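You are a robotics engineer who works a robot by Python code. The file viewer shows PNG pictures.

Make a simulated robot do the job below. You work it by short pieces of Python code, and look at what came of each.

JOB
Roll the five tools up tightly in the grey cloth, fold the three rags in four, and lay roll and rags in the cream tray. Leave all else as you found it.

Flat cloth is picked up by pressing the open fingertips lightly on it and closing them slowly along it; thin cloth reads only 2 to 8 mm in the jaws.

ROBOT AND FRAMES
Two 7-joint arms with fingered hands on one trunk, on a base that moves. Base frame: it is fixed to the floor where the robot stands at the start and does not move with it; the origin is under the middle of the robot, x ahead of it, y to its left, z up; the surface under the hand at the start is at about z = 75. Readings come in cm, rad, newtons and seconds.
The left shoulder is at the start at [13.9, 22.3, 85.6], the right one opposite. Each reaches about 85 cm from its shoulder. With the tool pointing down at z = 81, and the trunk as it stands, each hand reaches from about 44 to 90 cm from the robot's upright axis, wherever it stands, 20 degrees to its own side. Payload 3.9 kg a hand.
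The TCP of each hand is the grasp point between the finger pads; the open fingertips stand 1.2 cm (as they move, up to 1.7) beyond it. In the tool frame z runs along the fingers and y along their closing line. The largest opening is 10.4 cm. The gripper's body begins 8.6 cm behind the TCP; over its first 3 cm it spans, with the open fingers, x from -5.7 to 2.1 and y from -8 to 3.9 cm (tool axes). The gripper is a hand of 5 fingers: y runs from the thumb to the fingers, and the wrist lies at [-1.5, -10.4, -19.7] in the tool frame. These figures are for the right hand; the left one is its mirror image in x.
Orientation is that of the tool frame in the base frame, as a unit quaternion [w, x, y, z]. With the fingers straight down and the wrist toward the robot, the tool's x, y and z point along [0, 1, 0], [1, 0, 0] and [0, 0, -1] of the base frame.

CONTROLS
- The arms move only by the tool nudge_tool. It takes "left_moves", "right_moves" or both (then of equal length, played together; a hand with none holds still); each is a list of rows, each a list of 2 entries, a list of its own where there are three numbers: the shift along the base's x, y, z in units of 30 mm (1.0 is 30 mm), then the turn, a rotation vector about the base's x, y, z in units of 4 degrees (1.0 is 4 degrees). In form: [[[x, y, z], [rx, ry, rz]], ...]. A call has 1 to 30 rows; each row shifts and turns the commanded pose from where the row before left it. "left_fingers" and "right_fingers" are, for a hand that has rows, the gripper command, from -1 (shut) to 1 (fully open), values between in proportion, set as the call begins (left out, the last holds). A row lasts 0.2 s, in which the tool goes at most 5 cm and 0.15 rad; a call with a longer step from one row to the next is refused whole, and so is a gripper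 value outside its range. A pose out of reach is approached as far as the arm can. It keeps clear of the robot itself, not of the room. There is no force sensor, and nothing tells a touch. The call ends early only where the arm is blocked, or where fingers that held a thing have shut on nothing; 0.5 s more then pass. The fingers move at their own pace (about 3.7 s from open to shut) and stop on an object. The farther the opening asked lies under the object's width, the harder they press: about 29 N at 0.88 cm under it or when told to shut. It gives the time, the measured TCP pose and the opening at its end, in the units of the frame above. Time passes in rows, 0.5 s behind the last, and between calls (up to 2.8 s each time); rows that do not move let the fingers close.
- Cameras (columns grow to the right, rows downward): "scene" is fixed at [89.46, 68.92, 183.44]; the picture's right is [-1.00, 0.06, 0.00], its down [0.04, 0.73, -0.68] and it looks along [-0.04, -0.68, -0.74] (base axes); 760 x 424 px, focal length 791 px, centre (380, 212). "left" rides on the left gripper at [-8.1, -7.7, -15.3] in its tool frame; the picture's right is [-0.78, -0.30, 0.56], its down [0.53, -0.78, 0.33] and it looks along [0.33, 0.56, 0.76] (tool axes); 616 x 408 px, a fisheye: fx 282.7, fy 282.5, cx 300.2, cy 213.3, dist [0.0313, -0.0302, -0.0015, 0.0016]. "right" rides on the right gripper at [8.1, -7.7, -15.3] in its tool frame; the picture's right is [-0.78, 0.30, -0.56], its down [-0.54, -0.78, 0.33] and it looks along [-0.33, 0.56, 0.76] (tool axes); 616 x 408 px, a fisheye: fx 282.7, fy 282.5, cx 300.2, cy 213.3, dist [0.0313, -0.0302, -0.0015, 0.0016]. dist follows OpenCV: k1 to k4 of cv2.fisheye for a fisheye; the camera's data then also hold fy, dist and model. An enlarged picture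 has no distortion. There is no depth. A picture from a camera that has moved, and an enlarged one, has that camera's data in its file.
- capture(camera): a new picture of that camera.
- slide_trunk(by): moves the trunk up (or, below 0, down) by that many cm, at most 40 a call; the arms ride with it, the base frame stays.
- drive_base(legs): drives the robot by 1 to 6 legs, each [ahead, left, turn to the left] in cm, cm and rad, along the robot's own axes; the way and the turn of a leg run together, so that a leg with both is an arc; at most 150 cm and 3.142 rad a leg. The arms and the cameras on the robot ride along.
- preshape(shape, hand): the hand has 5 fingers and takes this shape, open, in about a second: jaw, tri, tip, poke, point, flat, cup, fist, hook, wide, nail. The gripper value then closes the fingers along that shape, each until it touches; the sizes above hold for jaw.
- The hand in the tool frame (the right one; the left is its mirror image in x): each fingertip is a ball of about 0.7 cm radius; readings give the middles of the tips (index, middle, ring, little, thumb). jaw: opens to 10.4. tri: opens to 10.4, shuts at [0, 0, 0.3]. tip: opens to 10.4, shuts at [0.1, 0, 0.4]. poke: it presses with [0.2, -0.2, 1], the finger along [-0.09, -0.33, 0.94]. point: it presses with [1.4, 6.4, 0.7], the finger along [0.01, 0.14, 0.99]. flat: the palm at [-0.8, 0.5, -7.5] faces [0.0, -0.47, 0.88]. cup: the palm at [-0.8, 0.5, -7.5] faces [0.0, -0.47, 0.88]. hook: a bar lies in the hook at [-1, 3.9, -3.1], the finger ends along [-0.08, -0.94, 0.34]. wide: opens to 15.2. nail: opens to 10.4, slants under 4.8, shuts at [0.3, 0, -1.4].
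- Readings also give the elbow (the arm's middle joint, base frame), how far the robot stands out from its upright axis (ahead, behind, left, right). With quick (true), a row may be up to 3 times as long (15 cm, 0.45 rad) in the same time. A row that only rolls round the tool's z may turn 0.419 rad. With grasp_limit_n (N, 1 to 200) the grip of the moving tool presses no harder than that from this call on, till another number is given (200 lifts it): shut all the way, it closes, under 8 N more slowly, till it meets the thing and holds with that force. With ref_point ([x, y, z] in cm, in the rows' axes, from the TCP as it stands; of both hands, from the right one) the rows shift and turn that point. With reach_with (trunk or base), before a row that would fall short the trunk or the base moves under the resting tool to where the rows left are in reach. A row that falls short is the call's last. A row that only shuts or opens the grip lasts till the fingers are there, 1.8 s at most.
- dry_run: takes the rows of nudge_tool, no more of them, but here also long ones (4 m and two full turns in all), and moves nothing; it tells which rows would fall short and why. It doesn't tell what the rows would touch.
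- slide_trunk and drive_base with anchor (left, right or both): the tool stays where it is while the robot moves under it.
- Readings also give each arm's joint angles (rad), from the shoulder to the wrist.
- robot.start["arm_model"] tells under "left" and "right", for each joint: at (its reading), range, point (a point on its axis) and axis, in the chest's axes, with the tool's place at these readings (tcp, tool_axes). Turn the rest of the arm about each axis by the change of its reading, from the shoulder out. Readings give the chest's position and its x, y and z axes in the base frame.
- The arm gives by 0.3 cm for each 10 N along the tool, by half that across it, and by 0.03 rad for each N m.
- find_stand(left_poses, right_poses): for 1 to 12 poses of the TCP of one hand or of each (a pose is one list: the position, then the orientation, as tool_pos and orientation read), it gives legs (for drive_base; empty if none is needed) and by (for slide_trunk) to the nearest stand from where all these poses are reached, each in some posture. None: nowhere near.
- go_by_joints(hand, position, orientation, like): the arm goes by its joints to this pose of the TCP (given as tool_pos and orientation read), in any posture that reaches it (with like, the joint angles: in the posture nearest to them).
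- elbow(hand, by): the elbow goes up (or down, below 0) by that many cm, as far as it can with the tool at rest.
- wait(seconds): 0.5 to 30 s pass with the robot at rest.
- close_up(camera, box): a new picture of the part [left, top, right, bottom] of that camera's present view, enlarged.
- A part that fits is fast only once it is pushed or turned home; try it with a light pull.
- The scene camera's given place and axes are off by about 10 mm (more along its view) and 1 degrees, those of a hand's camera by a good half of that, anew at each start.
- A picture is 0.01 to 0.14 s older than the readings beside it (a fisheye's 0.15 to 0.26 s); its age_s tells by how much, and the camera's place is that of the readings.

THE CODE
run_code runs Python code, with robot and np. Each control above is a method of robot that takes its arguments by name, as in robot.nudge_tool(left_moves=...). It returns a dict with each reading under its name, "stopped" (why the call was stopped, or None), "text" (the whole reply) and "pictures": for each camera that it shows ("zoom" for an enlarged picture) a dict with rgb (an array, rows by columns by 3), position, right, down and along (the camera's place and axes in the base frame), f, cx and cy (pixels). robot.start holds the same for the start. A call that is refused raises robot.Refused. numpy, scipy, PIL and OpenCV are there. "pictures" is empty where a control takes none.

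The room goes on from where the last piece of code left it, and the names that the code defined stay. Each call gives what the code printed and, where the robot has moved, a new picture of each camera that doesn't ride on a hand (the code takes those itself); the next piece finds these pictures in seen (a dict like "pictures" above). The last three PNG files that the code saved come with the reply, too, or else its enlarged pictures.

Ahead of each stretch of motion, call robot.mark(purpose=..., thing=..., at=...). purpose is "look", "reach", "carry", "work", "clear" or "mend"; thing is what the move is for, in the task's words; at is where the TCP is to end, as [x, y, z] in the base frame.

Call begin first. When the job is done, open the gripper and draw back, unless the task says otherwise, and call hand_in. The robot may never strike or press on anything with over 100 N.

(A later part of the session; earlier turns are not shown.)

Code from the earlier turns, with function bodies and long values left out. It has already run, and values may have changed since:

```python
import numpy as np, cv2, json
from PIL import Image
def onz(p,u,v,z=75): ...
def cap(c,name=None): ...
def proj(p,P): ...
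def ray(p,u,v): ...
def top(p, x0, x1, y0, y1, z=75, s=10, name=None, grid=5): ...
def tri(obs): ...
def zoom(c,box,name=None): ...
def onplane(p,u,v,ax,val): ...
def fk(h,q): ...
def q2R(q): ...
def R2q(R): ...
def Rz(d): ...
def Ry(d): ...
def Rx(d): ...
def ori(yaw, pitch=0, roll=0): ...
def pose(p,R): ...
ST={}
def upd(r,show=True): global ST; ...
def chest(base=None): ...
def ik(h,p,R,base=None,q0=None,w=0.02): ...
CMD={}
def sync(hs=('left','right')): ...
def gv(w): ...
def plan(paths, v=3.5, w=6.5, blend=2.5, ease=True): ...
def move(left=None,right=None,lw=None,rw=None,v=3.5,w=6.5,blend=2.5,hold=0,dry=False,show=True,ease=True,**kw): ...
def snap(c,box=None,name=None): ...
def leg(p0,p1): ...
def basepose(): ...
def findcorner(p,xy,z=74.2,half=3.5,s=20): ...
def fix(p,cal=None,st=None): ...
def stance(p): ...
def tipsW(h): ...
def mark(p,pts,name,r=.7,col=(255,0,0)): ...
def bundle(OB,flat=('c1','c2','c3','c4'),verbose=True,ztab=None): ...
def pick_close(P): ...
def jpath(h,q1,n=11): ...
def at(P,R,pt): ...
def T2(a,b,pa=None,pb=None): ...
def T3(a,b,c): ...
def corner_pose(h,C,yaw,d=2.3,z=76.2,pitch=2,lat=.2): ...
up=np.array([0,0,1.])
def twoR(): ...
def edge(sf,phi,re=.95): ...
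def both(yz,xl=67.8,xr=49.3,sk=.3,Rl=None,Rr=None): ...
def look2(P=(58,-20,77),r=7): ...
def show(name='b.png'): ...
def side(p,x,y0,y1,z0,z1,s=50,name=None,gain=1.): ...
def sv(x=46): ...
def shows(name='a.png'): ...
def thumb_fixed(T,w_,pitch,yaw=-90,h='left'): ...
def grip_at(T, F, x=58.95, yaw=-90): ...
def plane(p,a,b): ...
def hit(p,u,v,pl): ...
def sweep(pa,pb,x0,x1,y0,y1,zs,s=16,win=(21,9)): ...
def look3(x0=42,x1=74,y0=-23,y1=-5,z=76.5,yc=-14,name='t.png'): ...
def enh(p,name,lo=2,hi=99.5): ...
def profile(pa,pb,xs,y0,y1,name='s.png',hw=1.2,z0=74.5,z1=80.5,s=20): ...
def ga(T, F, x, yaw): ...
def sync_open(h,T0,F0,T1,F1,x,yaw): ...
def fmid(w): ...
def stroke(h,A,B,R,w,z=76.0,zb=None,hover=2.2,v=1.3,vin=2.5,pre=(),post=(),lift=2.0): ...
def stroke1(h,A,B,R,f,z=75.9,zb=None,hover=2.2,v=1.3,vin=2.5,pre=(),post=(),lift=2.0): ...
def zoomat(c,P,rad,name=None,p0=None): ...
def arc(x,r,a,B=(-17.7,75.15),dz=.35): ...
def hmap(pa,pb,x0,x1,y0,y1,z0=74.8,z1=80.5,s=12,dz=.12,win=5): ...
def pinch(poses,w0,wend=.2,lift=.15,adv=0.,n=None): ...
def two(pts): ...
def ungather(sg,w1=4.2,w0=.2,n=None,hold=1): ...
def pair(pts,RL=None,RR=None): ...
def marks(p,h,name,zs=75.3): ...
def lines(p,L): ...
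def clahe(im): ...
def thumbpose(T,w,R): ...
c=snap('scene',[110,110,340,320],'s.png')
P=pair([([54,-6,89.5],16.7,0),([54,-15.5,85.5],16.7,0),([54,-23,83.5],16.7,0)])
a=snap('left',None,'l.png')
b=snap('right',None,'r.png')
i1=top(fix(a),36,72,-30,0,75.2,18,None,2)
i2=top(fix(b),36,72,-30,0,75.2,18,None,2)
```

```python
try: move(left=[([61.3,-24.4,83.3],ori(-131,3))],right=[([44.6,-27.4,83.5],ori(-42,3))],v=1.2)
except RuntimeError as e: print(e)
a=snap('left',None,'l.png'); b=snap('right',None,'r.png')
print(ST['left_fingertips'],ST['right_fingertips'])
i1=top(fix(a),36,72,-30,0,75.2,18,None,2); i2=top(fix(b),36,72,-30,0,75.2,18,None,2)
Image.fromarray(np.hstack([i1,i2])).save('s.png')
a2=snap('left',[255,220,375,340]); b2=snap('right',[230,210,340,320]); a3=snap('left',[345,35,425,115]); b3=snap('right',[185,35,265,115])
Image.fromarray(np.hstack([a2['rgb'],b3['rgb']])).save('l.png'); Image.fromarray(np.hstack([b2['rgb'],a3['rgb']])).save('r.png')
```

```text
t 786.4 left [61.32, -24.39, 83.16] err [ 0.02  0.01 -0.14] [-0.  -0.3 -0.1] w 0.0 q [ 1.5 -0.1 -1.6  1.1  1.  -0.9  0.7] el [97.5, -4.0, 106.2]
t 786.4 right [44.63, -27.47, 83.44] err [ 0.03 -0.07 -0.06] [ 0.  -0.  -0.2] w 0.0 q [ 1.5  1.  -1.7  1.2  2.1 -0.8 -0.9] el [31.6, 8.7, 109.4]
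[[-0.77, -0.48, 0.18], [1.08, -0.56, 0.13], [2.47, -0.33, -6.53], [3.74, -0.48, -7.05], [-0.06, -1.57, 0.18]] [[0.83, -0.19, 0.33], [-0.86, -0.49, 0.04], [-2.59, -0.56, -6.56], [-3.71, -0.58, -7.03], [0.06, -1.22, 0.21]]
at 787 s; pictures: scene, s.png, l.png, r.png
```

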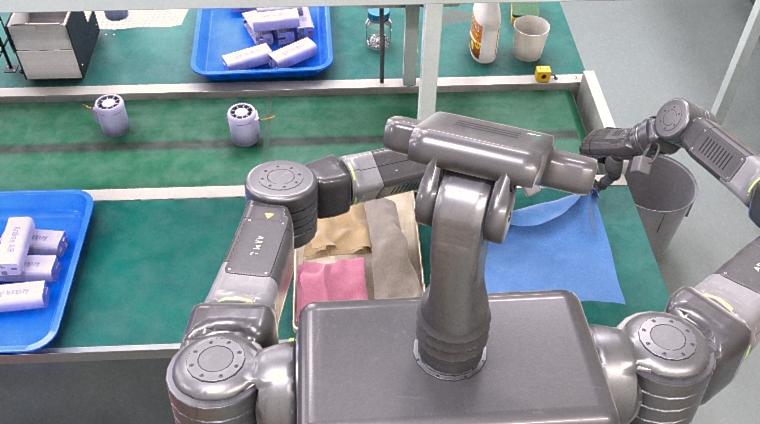

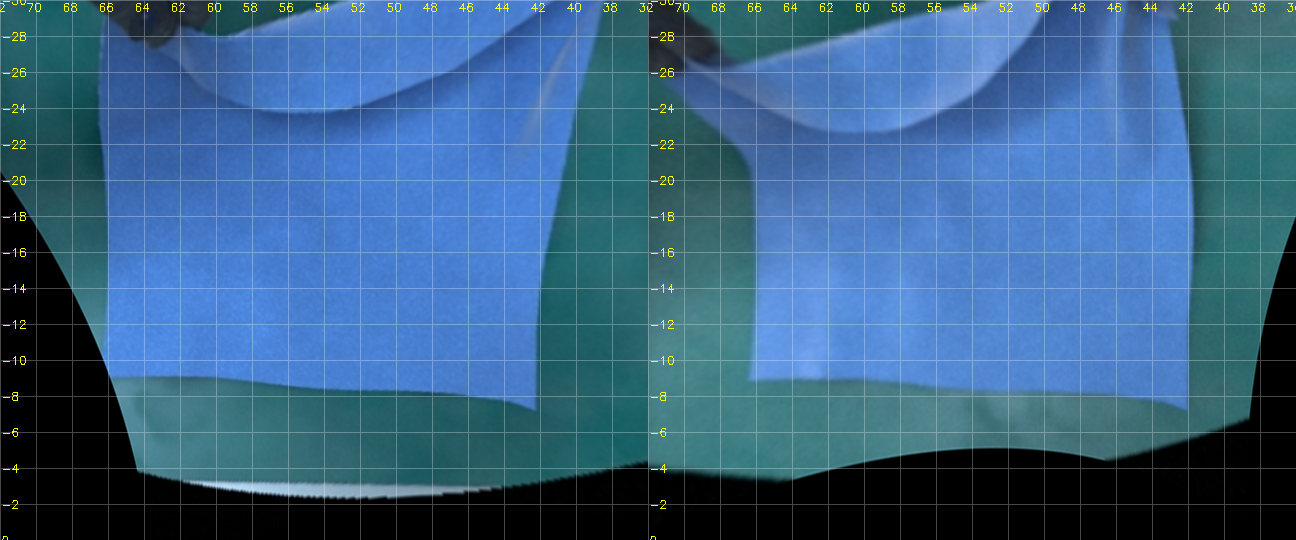

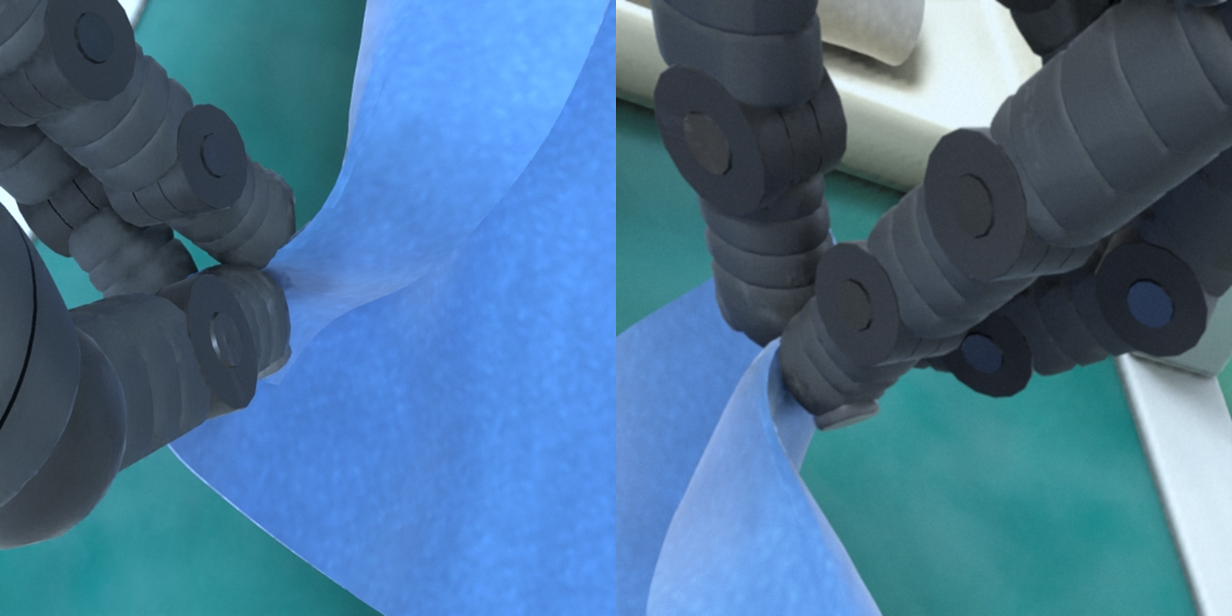

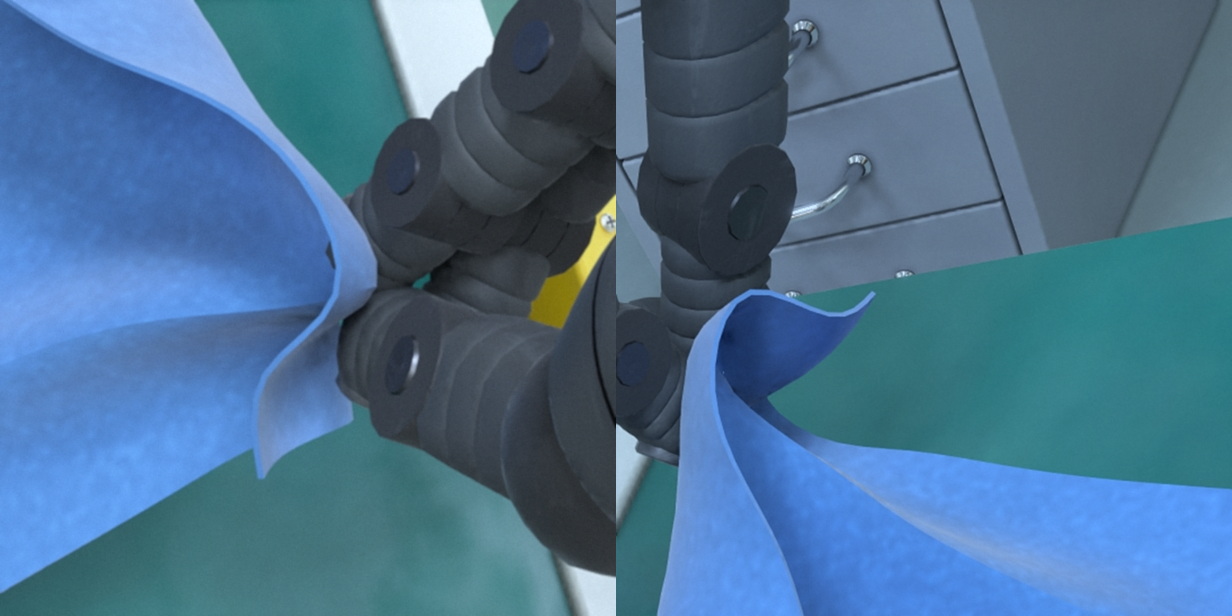

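```python
RLh,RRh=ori(-131,3),ori(-42,3)
pL=[([61.4,-22.0,83.0],RLh),([61.7,-17.6,81.6],RLh),([62.1,-15.6,79.6],RLh),([61.7,-16.8,77.0],RLh)]
pR=[([44.6,-21,84.3],RRh),([44.7,-14,81.8],RRh),([44.9,-10.8,78.8],RRh),([44.9,-11.4,77.0],RRh)]
robot.mark(purpose='work',thing='blue rag: first fold',at=pL[-1][0])
try: move(left=pL,right=pR,v=[1.8,2,1.5,1],blend=1.0)
except RuntimeError as e: print(e)
a=snap('left',[250,40,520,350],'l.png'); b=snap('right',[170,50,400,360],'r.png')
i1=top(fix(a),38,70,-26,-4,75.4,20,None,2); i2=top(fix(b),38,70,-26,-4,75.4,20,None,2)
Image.fromarray(np.hstack([i1,i2])).save('s.png')
```

```text
t 789.9 left [61.77, -16.73, 76.94] err [ 0.07  0.07 -0.06] [-0.  -0.3 -0.2] w 0.0 q [ 1.3 -0.  -1.6  1.4  0.7 -0.9  0.9] el [99.9, -2.8, 100.9]
t 789.9 right [44.87, -11.5, 76.91] err [-0.03 -0.1  -0.09] [ 0.1 -0.1  0.1] w 0.0 q [ 1.4  1.4 -1.8  1.8  2.  -0.5 -0.8] el [26.1, 20.6, 109.8]
at 790 s; pictures: scene, l.png, r.png, s.png
```

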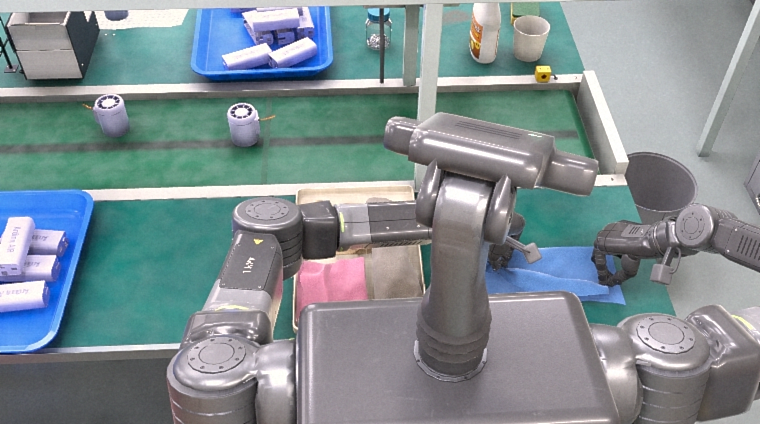

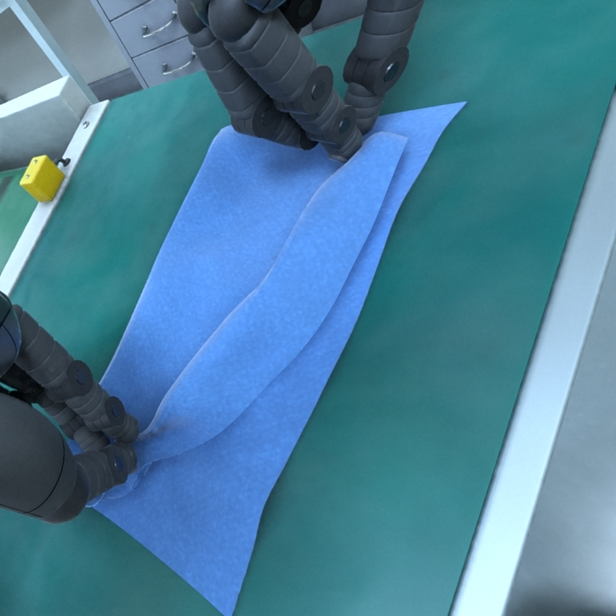

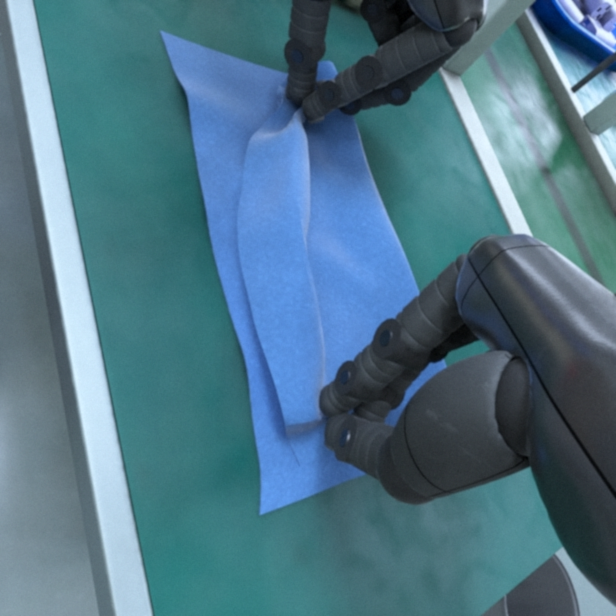

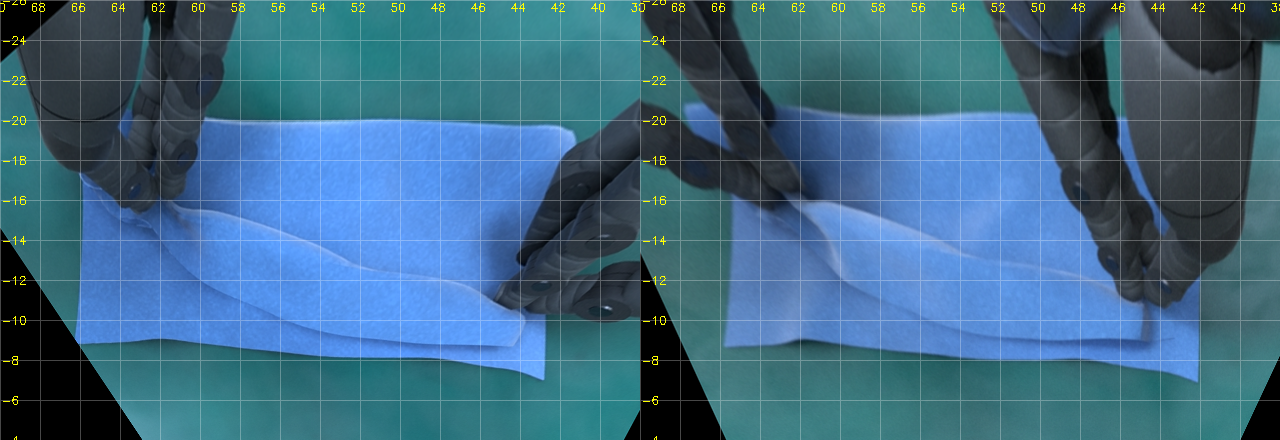

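```python
robot.mark(purpose='clear',thing='blue rag: let go of the corners',at=[62.5,-15.5,80])
L0,R0=CMD['left'][0].copy(),CMD['right'][0].copy(); uL=Rz(-131)@[1,0,0]; uR=Rz(-42)@[1,0,0]
move(left=[(L0-.5*uL+.3*up,None),(L0-1.2*uL+3.2*up,None)],right=[(R0-.4*uR+.3*up,None),(R0-.8*uR+3.2*up,None)],v=[.15,1.0],lw=3.6,rw=3.6,ease=False,blend=0)
a=snap('left',[230,40,520,370]); b=snap('right',[170,50,420,360])
a2=snap('left',[235,190,405,360],'l.png'); b2=snap('right',[220,180,380,340],'r.png'); 
i1=top(fix(a),38,70,-26,-4,75.4,20,None,2); i2=top(fix(b),38,70,-26,-4,75.4,20,None,2)
Image.fromarray(np.hstack([i1,i2])).save('s.png')
```

```text
t 791.6 left [62.56, -15.83, 80.14] err [ 0.07  0.06 -0.06] [-0.1 -0.1 -0.2] w 3.5 q [ 1.4  0.  -1.6  1.5  0.7 -1.   0.9] el [101.2, -3.5, 102.5]
t 791.6 right [44.26, -10.86, 80.19] err [-0.05  0.   -0.01] [ 0.1 -0.1 -0.1] w 3.72 q [ 1.4  1.5 -1.7  1.8  1.9 -0.6 -0.8] el [25.7, 22.5, 110.6]
at 792 s; pictures: scene, l.png, r.png, s.png
```

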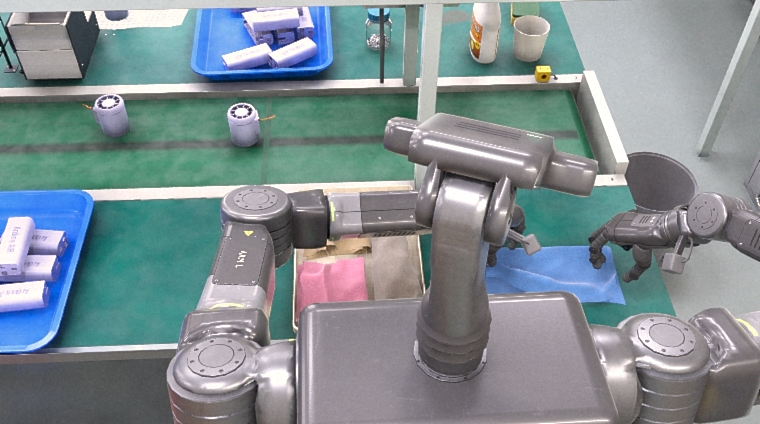

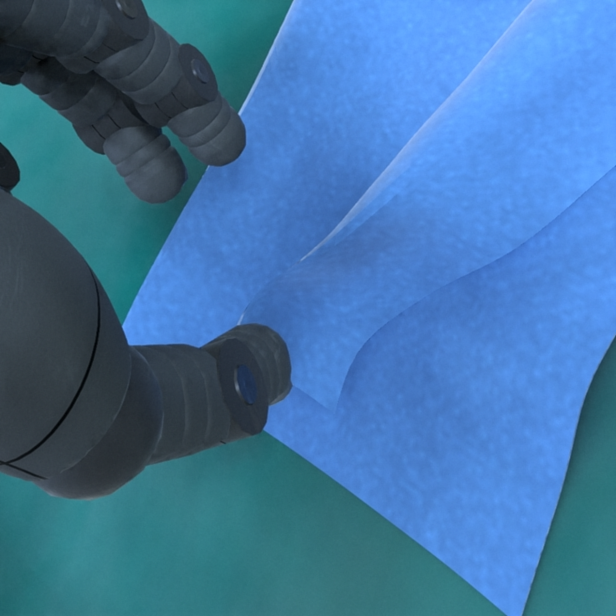

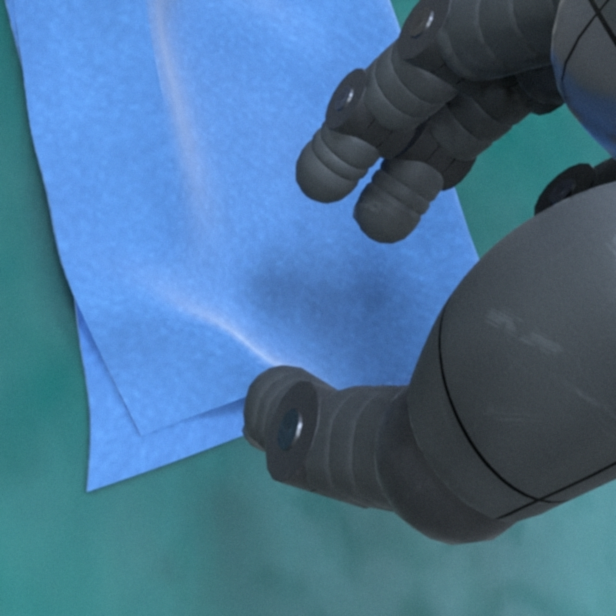

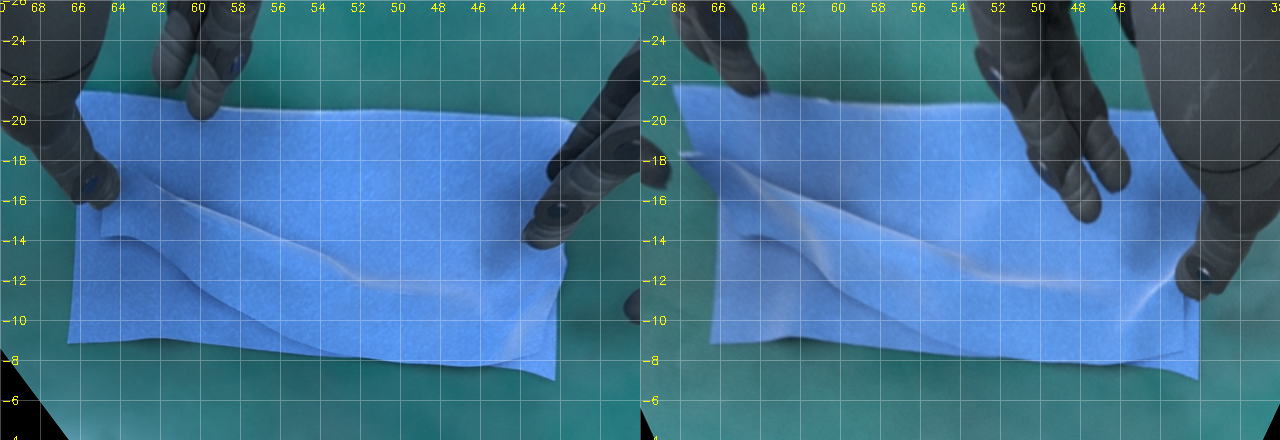

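```python
cl=onz(fix(a2),337,413,75.45); print(cl)
RLs=ori(-128,9)
fl=np.array(ST['left_fingertips'])[4]
pL,vs=stroke1('left',(cl[0]-.6,cl[1]-.7),(65.35,-11.0),RLs,fl,z=75.88,hover=2.4,v=.8,lift=2.8)
robot.mark(purpose='work',thing='blue rag: smooth the top corner out',at=pL[2][0].tolist())
move(left=pL,v=vs,blend=.3)
a=snap('left',[215,40,520,370]); b=snap('right',[170,50,420,360])
a2=snap('left',[215,170,405,360],'l.png'); b2=zoomat('right',[63,-15,76],7,'r.png')
i1=top(fix(a),38,70,-26,-4,75.4,20,None,2); i2=top(fix(b),38,70,-26,-4,75.4,20,None,2)
Image.fromarray(np.hstack([i1,i2])).save('s.png')
```

```text
[ 64.96 -14.04  75.45]
t 794.4 left [63.88, -12.92, 79.38] err [ 0.14  0.04 -0.1 ] [ 0.  -0.3  0.2] w 3.72 q [ 1.3  0.1 -1.7  1.7  0.5 -1.1  1.2] el [103.6, -2.6, 100.3]
at 794 s; pictures: scene, l.png, r.png, s.png
```

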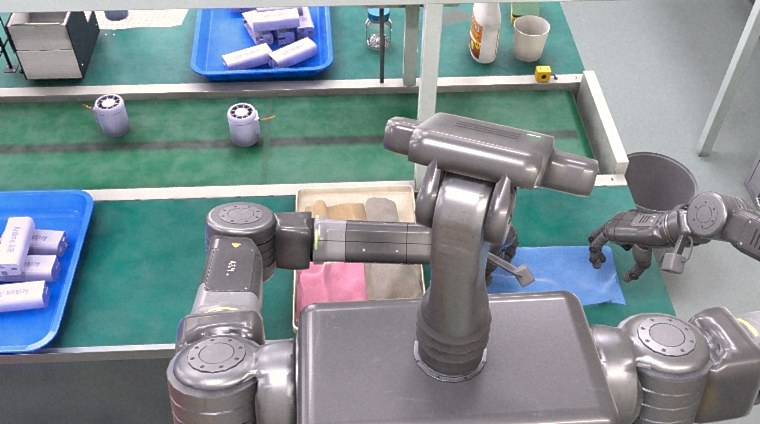

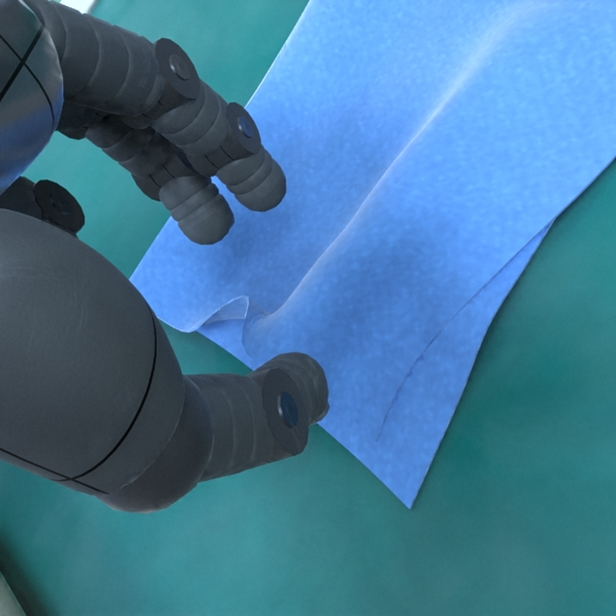

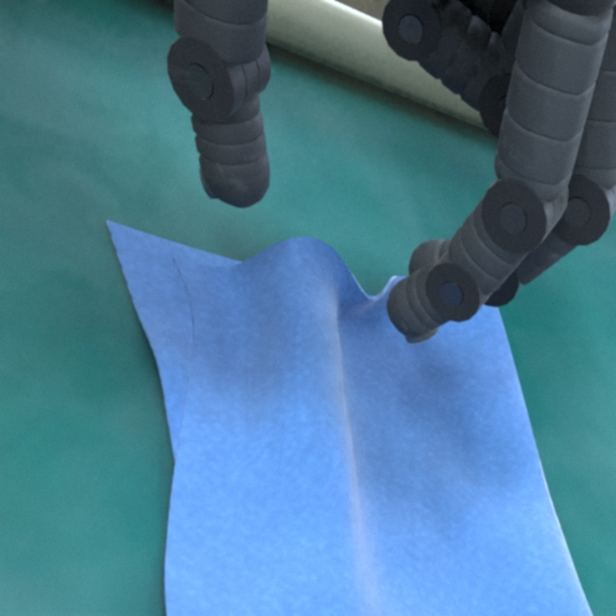

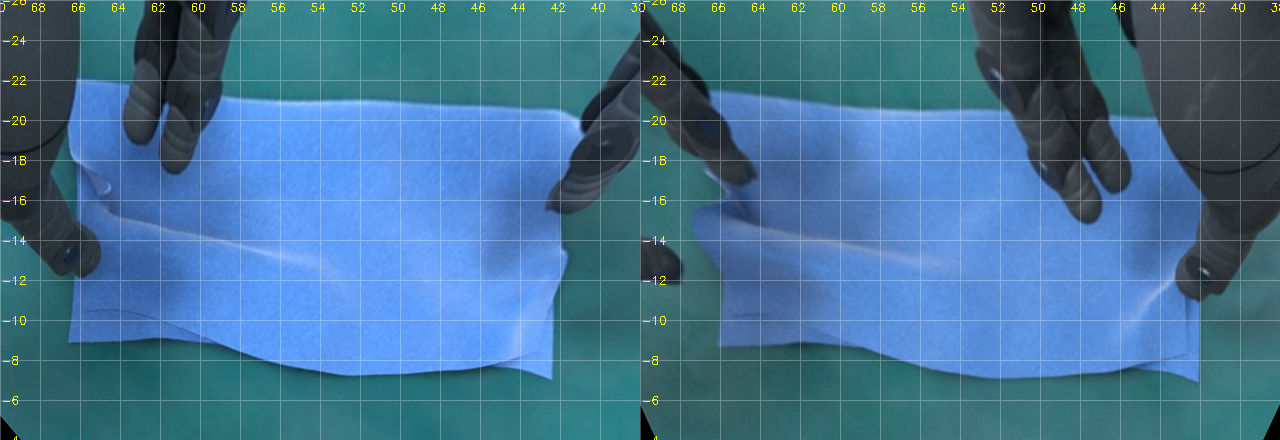

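```python
R=ori(-118,-8); F=np.array(ST['left_fingertips']); f=F[:2].mean(0)
path,vs=stroke1('left',(63.7,-18.3),(63.8,-21.0),R,f,z=75.87,hover=2.2,v=.8,lift=3.0)
robot.mark(purpose='work',thing='blue rag: smooth the fold',at=path[2][0].tolist())
move(left=path,v=vs,blend=.4)
a=snap('left',[200,130,460,390],'l.png'); b=zoomat('right',[63,-15,76],7,'r.png')
pl=snap('left'); Image.fromarray(top(fix(pl),40,72,-27,-4,75.4,28,None,2)).save('s.png')
```

```text
t 797.3 left [65.02, -18.79, 79.54] err [ 0.08  0.05 -0.15] [ 0.2 -0.3  0. ] w 3.8 q [ 1.4 -0.1 -1.6  1.3  0.9 -1.2  0.9] el [98.8, -3.4, 103.0]
at 797 s; pictures: scene, l.png, r.png, s.png
```

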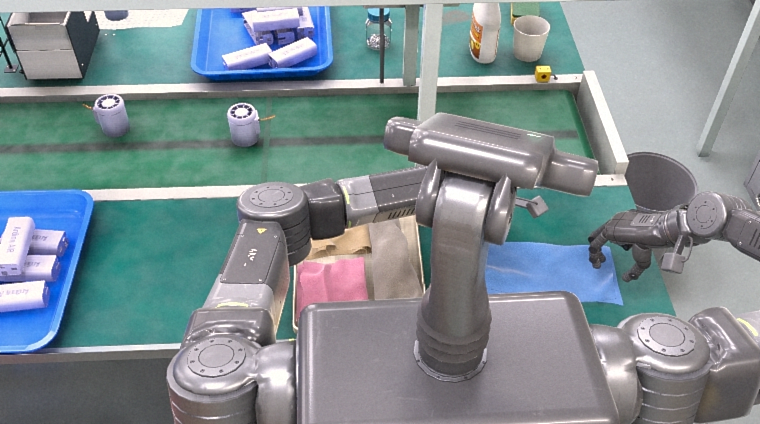

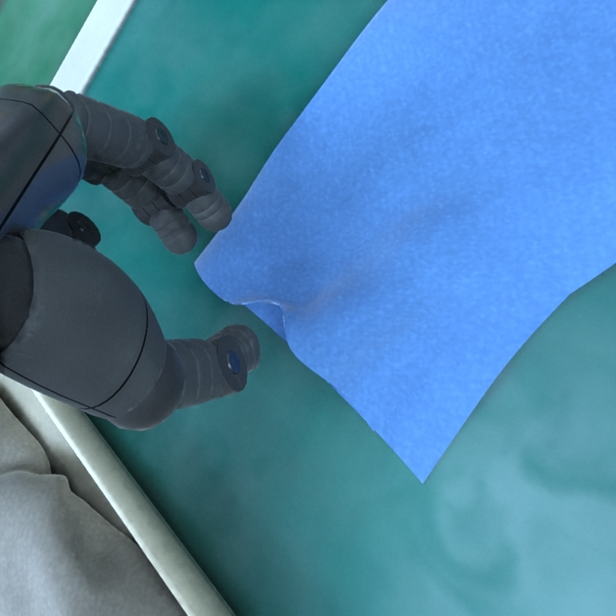

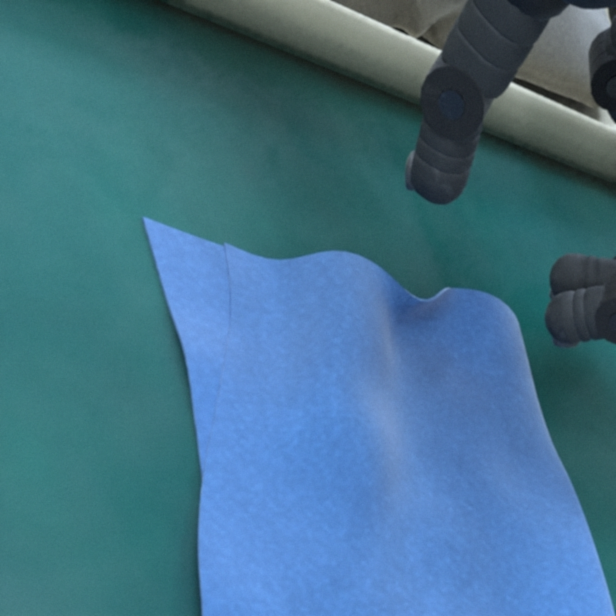

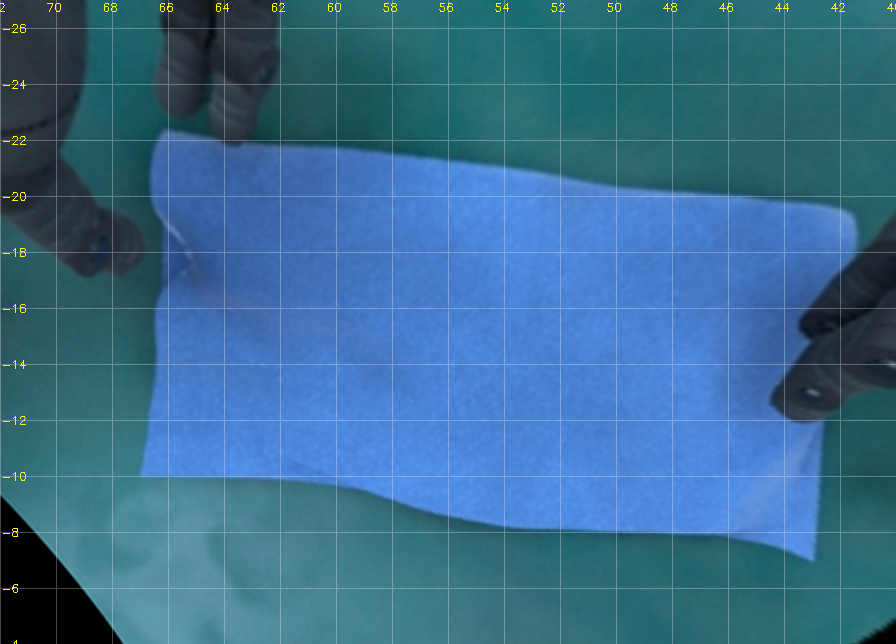

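```python
print(onz(fix(a),422,483,75.2),onz(fix(b),143,217,75.2),onz(fix(b),225,243,75.45),tri([(fix(a),194,264),(fix(b),517,318)]))
RL=ori(-181,.8,5); RR=ori(-5,0,5)
FLn=np.array([[-.9,3.1,.38],[.9,3.1,.38],[0,-3.1,.33]]); FRn=np.array([[.89,2.85,.33],[-.85,2.85,.33],[0,-2.85,.33]])
PL=np.array([66.0,-11.05,0])-RL@FLn[2]; PL[2]=76.0
PR=np.array([65.45,-20.2,0])-RR@FRn[:2].mean(0); PR[2]=76.0
print(PL,PR, PL+FLn@RL.T, PR+FRn@RR.T)
pa=dict(left=[(PL+[1,-1,3.8],ori(-165,0,3)),(PL+3.4*up,RL),(PL+2.0*up,RL)],right=[([48,-19.5,80.3],ori(-15,0,4)),([57,-20.4,79.8],RR),(PR+2.2*up,RR)])
move(**pa,v=[3,2.6,1.8],dry=True)
for h,P_,R_ in(('left',PL,RL),('right',PR,RR)):
    for d in([0,0,0],[0,0,26],[39,2,24],[22,2,11],[30,2,2]): print(h,d,np.round(ik(h,P_+d,R_)[1:3],2))
```

```text
[67.08 -9.97 75.2 ] [66.83 -9.86 75.2 ] [ 66.34 -11.91  75.45] (array([ 66.2 , -22.14,  75.51]), [0.01, 0.01])
[ 62.91 -10.96  76.  ] [ 62.61 -20.    76.  ] [[ 59.82 -10.04  75.59]
 [ 59.79 -11.84  75.74]
 [ 66.   -11.05  75.63]] [[ 65.53 -19.34  75.75]
 [ 65.37 -21.06  75.6 ]
 [ 59.77 -19.72  75.67]]
dry 16 every row is in reach
left fingertips at the last pose, as now bent (base frame): [[60.5, -10.0, 77.4], [60.5, -11.8, 77.6], [63.6, -12.9, 83.6], [63.8, -14.0, 84.4], [65.6, -10.8, 77.5]]
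right fingertips at the last pose, as now bent (base frame): [[65.1, -19.4, 77.8], [65.0, -21.1, 77.6], [61.6, -23.0, 83.5], [61.4, -24.2, 84.0], [60.0, -19.8, 77.8]]
left [0, 0, 0] [0.   0.46]
left [0, 0, 26] [0.   0.47]
left [39, 2, 24] [0.   0.58]
left [22, 2, 11] [0.   0.53]
left [30, 2, 2] [0.  0.6]
right [0, 0, 0] [0.   0.76]
right [0, 0, 26] [0.   0.51]
right [39, 2, 24] [0.   0.19]
right [22, 2, 11] [0.   0.71]
right [30, 2, 2] [0.   0.46]
at 797 s; pictures: scene
```

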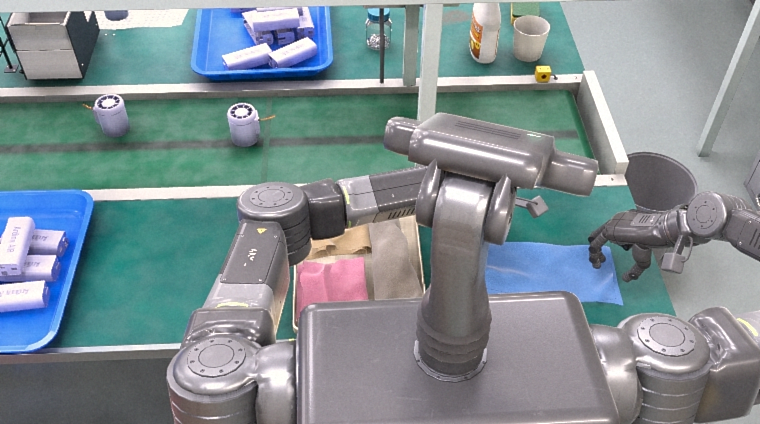

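```python
robot.mark(purpose='reach',thing='blue rag: end of the strip, for the second fold',at=PL.tolist())
PL+=[.1,.1,0]
pa=dict(left=[(PL+[1,-1,3.8],ori(-165,0,3)),(PL+3.4*up,RL),(PL+2.0*up,RL)],right=[([48,-19.5,80.3],ori(-15,0,4)),([57,-20.4,79.8],RR),(PR+2.2*up,RR)])
move(**pa,v=[3,2.6,1.8],lw=4.8,rw=4.3)
a=zoomat('left',[63.5,-11.5,75.5],4.5,'l.png'); b=zoomat('right',[62,-18,75.5],6,'r.png'); marks(a,'left','l.png',75.3); marks(b,'right','r.png',75.4)
c=snap('right',None,'s.png')
print(tipsW('left')[[0,1,4]],tipsW('right')[[0,1,4]])
```

```text
t 800.9 left [63.09, -10.85, 77.85] err [ 0.08  0.01 -0.15] [ 0.3 -0.   0.1] w 4.81 q [ 1.3  0.1 -1.6  1.4  1.3 -0.8 -0.3] el [103.0, -3.3, 101.9]
t 800.9 right [62.58, -20.03, 78.13] err [-0.03 -0.03 -0.07] [-0.1 -0.2 -0. ] w 4.36 q [ 1.5  0.7 -1.7  1.3  2.2 -1.  -1.2] el [37.5, 2.8, 107.21]
[[ 60.01  -9.94  77.41]
 [ 59.95 -11.67  77.63]
 [ 66.26 -10.94  77.55]] [[ 65.54 -19.46  77.76]
 [ 65.4  -21.17  77.71]
 [ 59.66 -19.79  77.82]]
at 801 s; pictures: scene, l.png, r.png, s.png
```

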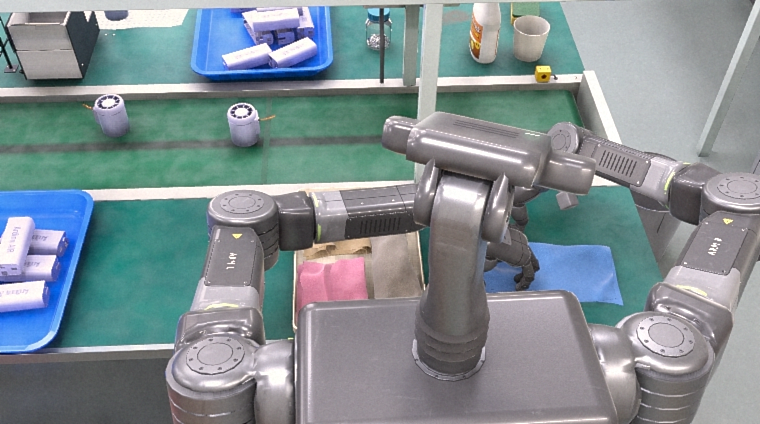

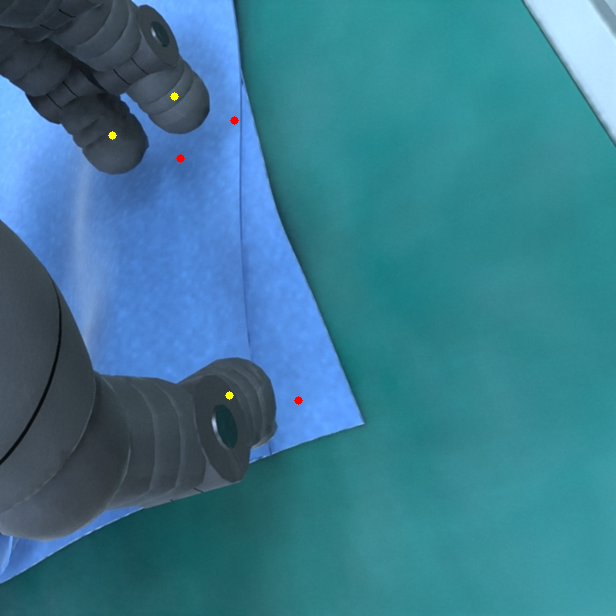

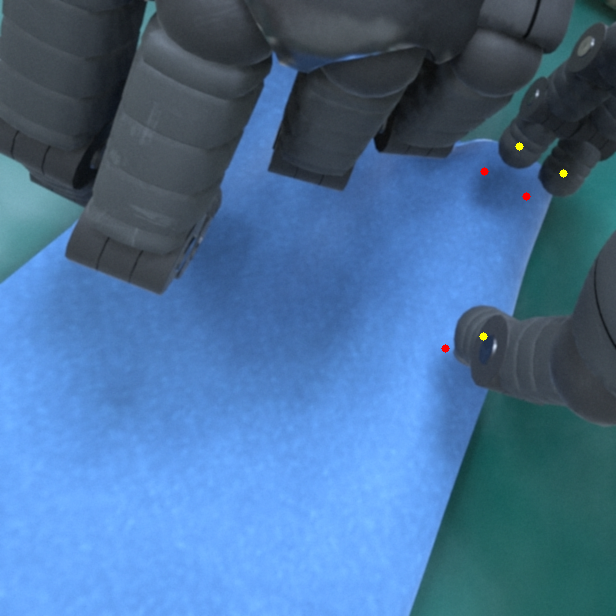

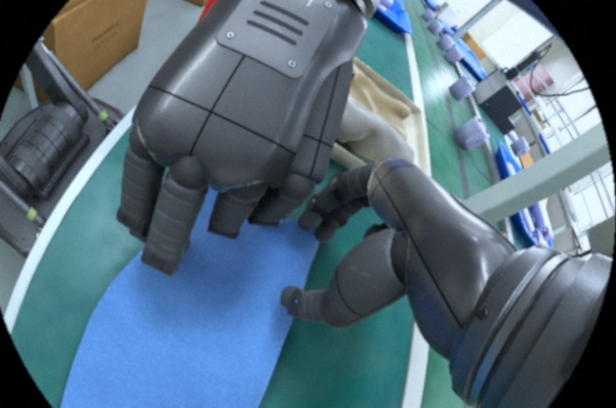

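```python
RL=ori(-177,1.8,3.5); RR=ori(-5,.5,4)
PL=np.array([66.05,-11.08,0])-RL@FLn[2]; PL[2]=76.13; PR[2]=76.15
move(left=[(PL,RL)],right=[(PR,RR)],v=.8)
print(tipsW('left')[[0,1,4]],tipsW('right')[[0,1,4]])
a0=zoomat('left',[63.5,-11.5,75.5],4.5,'s.png')
pinch({'left':0,'right':0},4.7,wend=.1,adv={'left':1.6,'right':-1.6},lift=.1)
print(ST['left_fingertips'],ST['right_fingertips'])
a=zoomat('left',[62,-12,76],4.5,'l.png'); b=zoomat('right',[61,-18,76],5,'r.png')
```

```text
t 802.2 left [62.99, -11.13, 76.31] err [0.03 0.09 0.18] [ 0.1 -0.   0.1] w 4.81 q [ 1.3  0.1 -1.6  1.4  1.3 -0.8 -0.2] el [103.0, -2.8, 100.8]
t 802.2 right [62.63, -20.04, 76.27] err [ 0.02 -0.04  0.12] [-0.  -0.2 -0. ] w 4.38 q [ 1.4  0.7 -1.7  1.3  2.2 -1.  -1.2] el [37.7, 3.0, 106.0]
[[ 59.85 -10.43  75.94]
 [ 59.91 -12.16  76.13]
 [ 66.15 -10.99  75.95]] [[ 65.6  -19.48  75.91]
 [ 65.37 -21.12  75.97]
 [ 59.58 -19.7   75.96]]
left [61.46, -11.25, 76.36] w 0.0 gaps [1.42 1.35] None
right [61.01, -19.95, 76.45] w 0.0 gaps [1.24 1.47] None
[[-1.07, 0.21, 0.37], [0.94, 0.14, 0.38], [2.53, -0.6, -5.69], [3.59, -0.86, -6.28], [0.09, -1.21, 0.35]] [[0.92, 0.29, 0.42], [-0.82, 0.52, 0.51], [-2.49, -0.65, -5.63], [-3.74, -0.83, -6.2], [0.0, -0.95, 0.37]]
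at 805 s; pictures: scene, s.png, l.png, r.png
```

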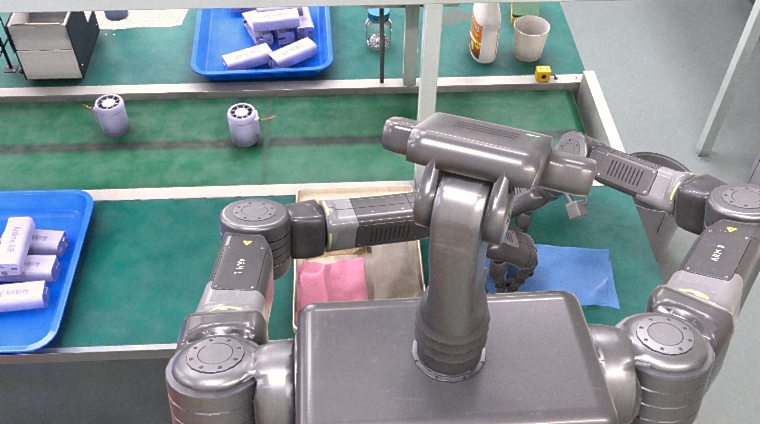

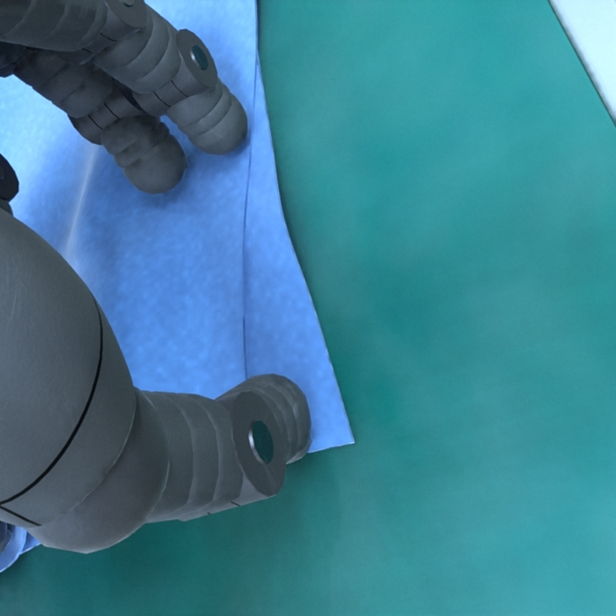

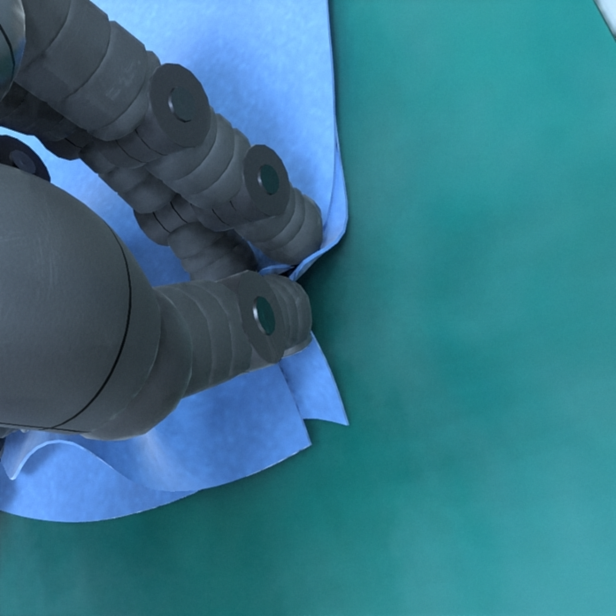

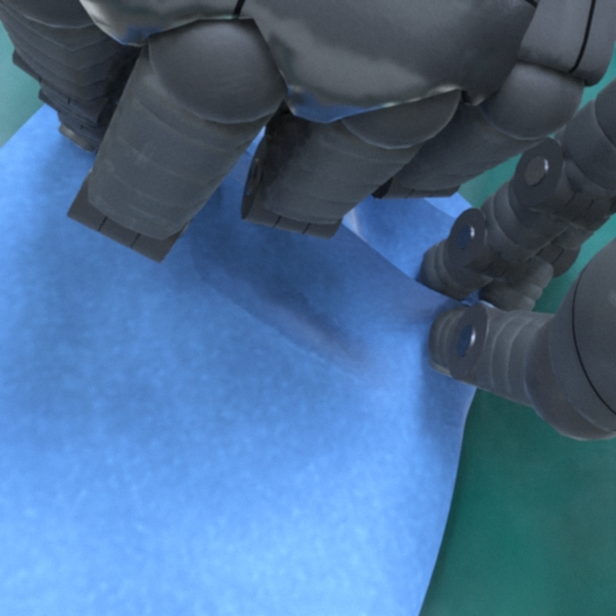

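```python
robot.mark(purpose='carry',thing='blue rag, to be folded into the cream tray',at=[101,-9,100])
L0,R0=CMD['left'][0].copy(),CMD['right'][0].copy()
try: move(left=[(L0+[0,0,2],None),(L0+[0,0,8],None)],right=[(R0+[0,0,2],None),(R0+[0,0,8],None)],v=[.8,1.6])
except RuntimeError as e: print(e)
print(ST['left_fingertips'],ST['right_fingertips'])
a=snap('left',[220,120,480,380],'l.png'); b=snap('right',[170,170,400,400],'r.png'); c=snap('scene',[460,190,660,320],'s.png')
```

```text
t 807.4 left [61.36, -11.26, 84.07] err [-0.01  0.04 -0.16] [ 0.1 -0.   0.1] w 0.0 q [ 1.4  0.1 -1.6  1.5  1.4 -0.9 -0.1] el [102.1, -4.1, 104.8]
t 807.4 right [60.98, -19.91, 84.21] err [-0.03 -0.05 -0.04] [ 0.1 -0.1 -0. ] w 0.0 q [ 1.6  0.8 -1.7  1.4  2.2 -1.1 -1.1] el [35.6, 4.1, 110.2]
[[-0.82, 0.14, 0.37], [0.86, 0.21, 0.36], [2.52, -0.52, -6.51], [3.69, -0.54, -6.98], [0.09, -1.21, 0.35]] [[0.91, 0.36, 0.43], [-0.88, 0.49, 0.41], [-2.49, -0.37, -6.48], [-3.74, -0.57, -7.0], [-0.13, -0.86, 0.4]]
at 807 s; pictures: scene, l.png, r.png, s.png
```

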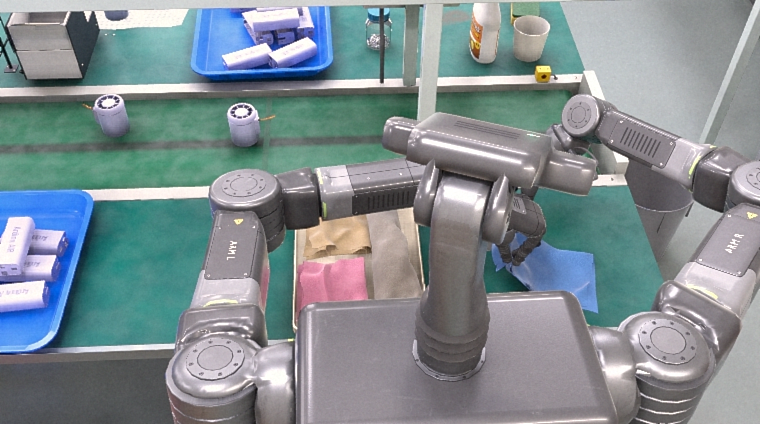

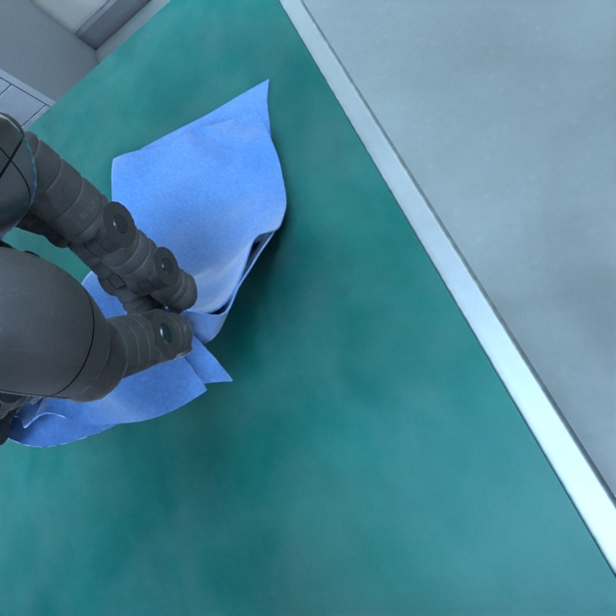

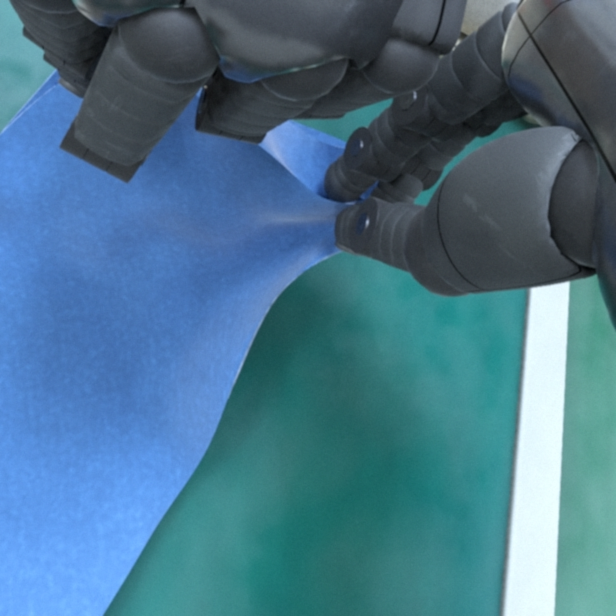

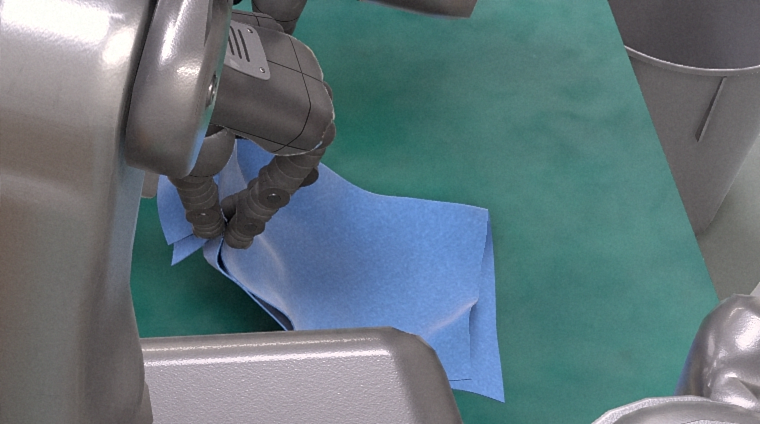

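```python
Lc,Rc_=CMD['left'],CMD['right']; M0=(Lc[0]+Rc_[0])/2; GR={'left':(Lc[0]-M0+[0,0,.45],Lc[1]),'right':(Rc_[0]-M0-[0,0,.45],Rc_[1])}
P=two([([63,-15,102],1),([93,-13.2,102.3],4),([101,-12.9,100],5)])
move(**P,v=[2.6,3,2],blend=4,dry=True)
try: move(**P,v=[2.6,3,2],blend=4)
except RuntimeError as e: print(e)
print(ST['left_fingertips'],ST['right_fingertips'])
a=snap('left',None,'l.png'); b=snap('right',None,'r.png'); c=snap('scene',[220,130,400,340],'s.png')
```

```text
dry 23 every row is in reach
left fingertips at the last pose, as now bent (base frame): [[100.6, -7.8, 99.9], [100.7, -9.4, 100.0], [101.8, -10.6, 106.9], [102.0, -11.7, 107.5], [102.0, -8.5, 99.9]]
right fingertips at the last pose, as now bent (base frame): [[101.4, -16.3, 99.1], [101.6, -18.1, 99.0], [100.6, -20.2, 105.8], [100.4, -21.5, 106.2], [100.3, -17.3, 99.1]]
t 813.1 left [101.0, -8.6, 100.29] err [ 0.2   0.02 -0.15] [-0.   0.2  0.3] w 0.0 q [ 1.5  1.2 -1.1  2.   2.  -1.3 -0.6] el [132.0, 13.5, 110.7]
t 813.1 right [101.14, -17.24, 99.48] err [-0.06 -0.06 -0.08] [-0.  -0.1 -0.2] w 0.0 q [ 1.8 -0.1 -1.6  0.9  2.1 -1.1 -0.6] el [64.6, -3.7, 117.39]
[[-0.82, 0.14, 0.37], [0.86, 0.21, 0.36], [2.52, -0.52, -6.51], [3.69, -0.54, -6.98], [0.09, -1.21, 0.35]] [[0.91, 0.36, 0.43], [-0.88, 0.49, 0.41], [-2.49, -0.37, -6.48], [-3.74, -0.57, -7.0], [-0.13, -0.86, 0.4]]
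at 814 s; pictures: scene, l.png, r.png, s.png
```

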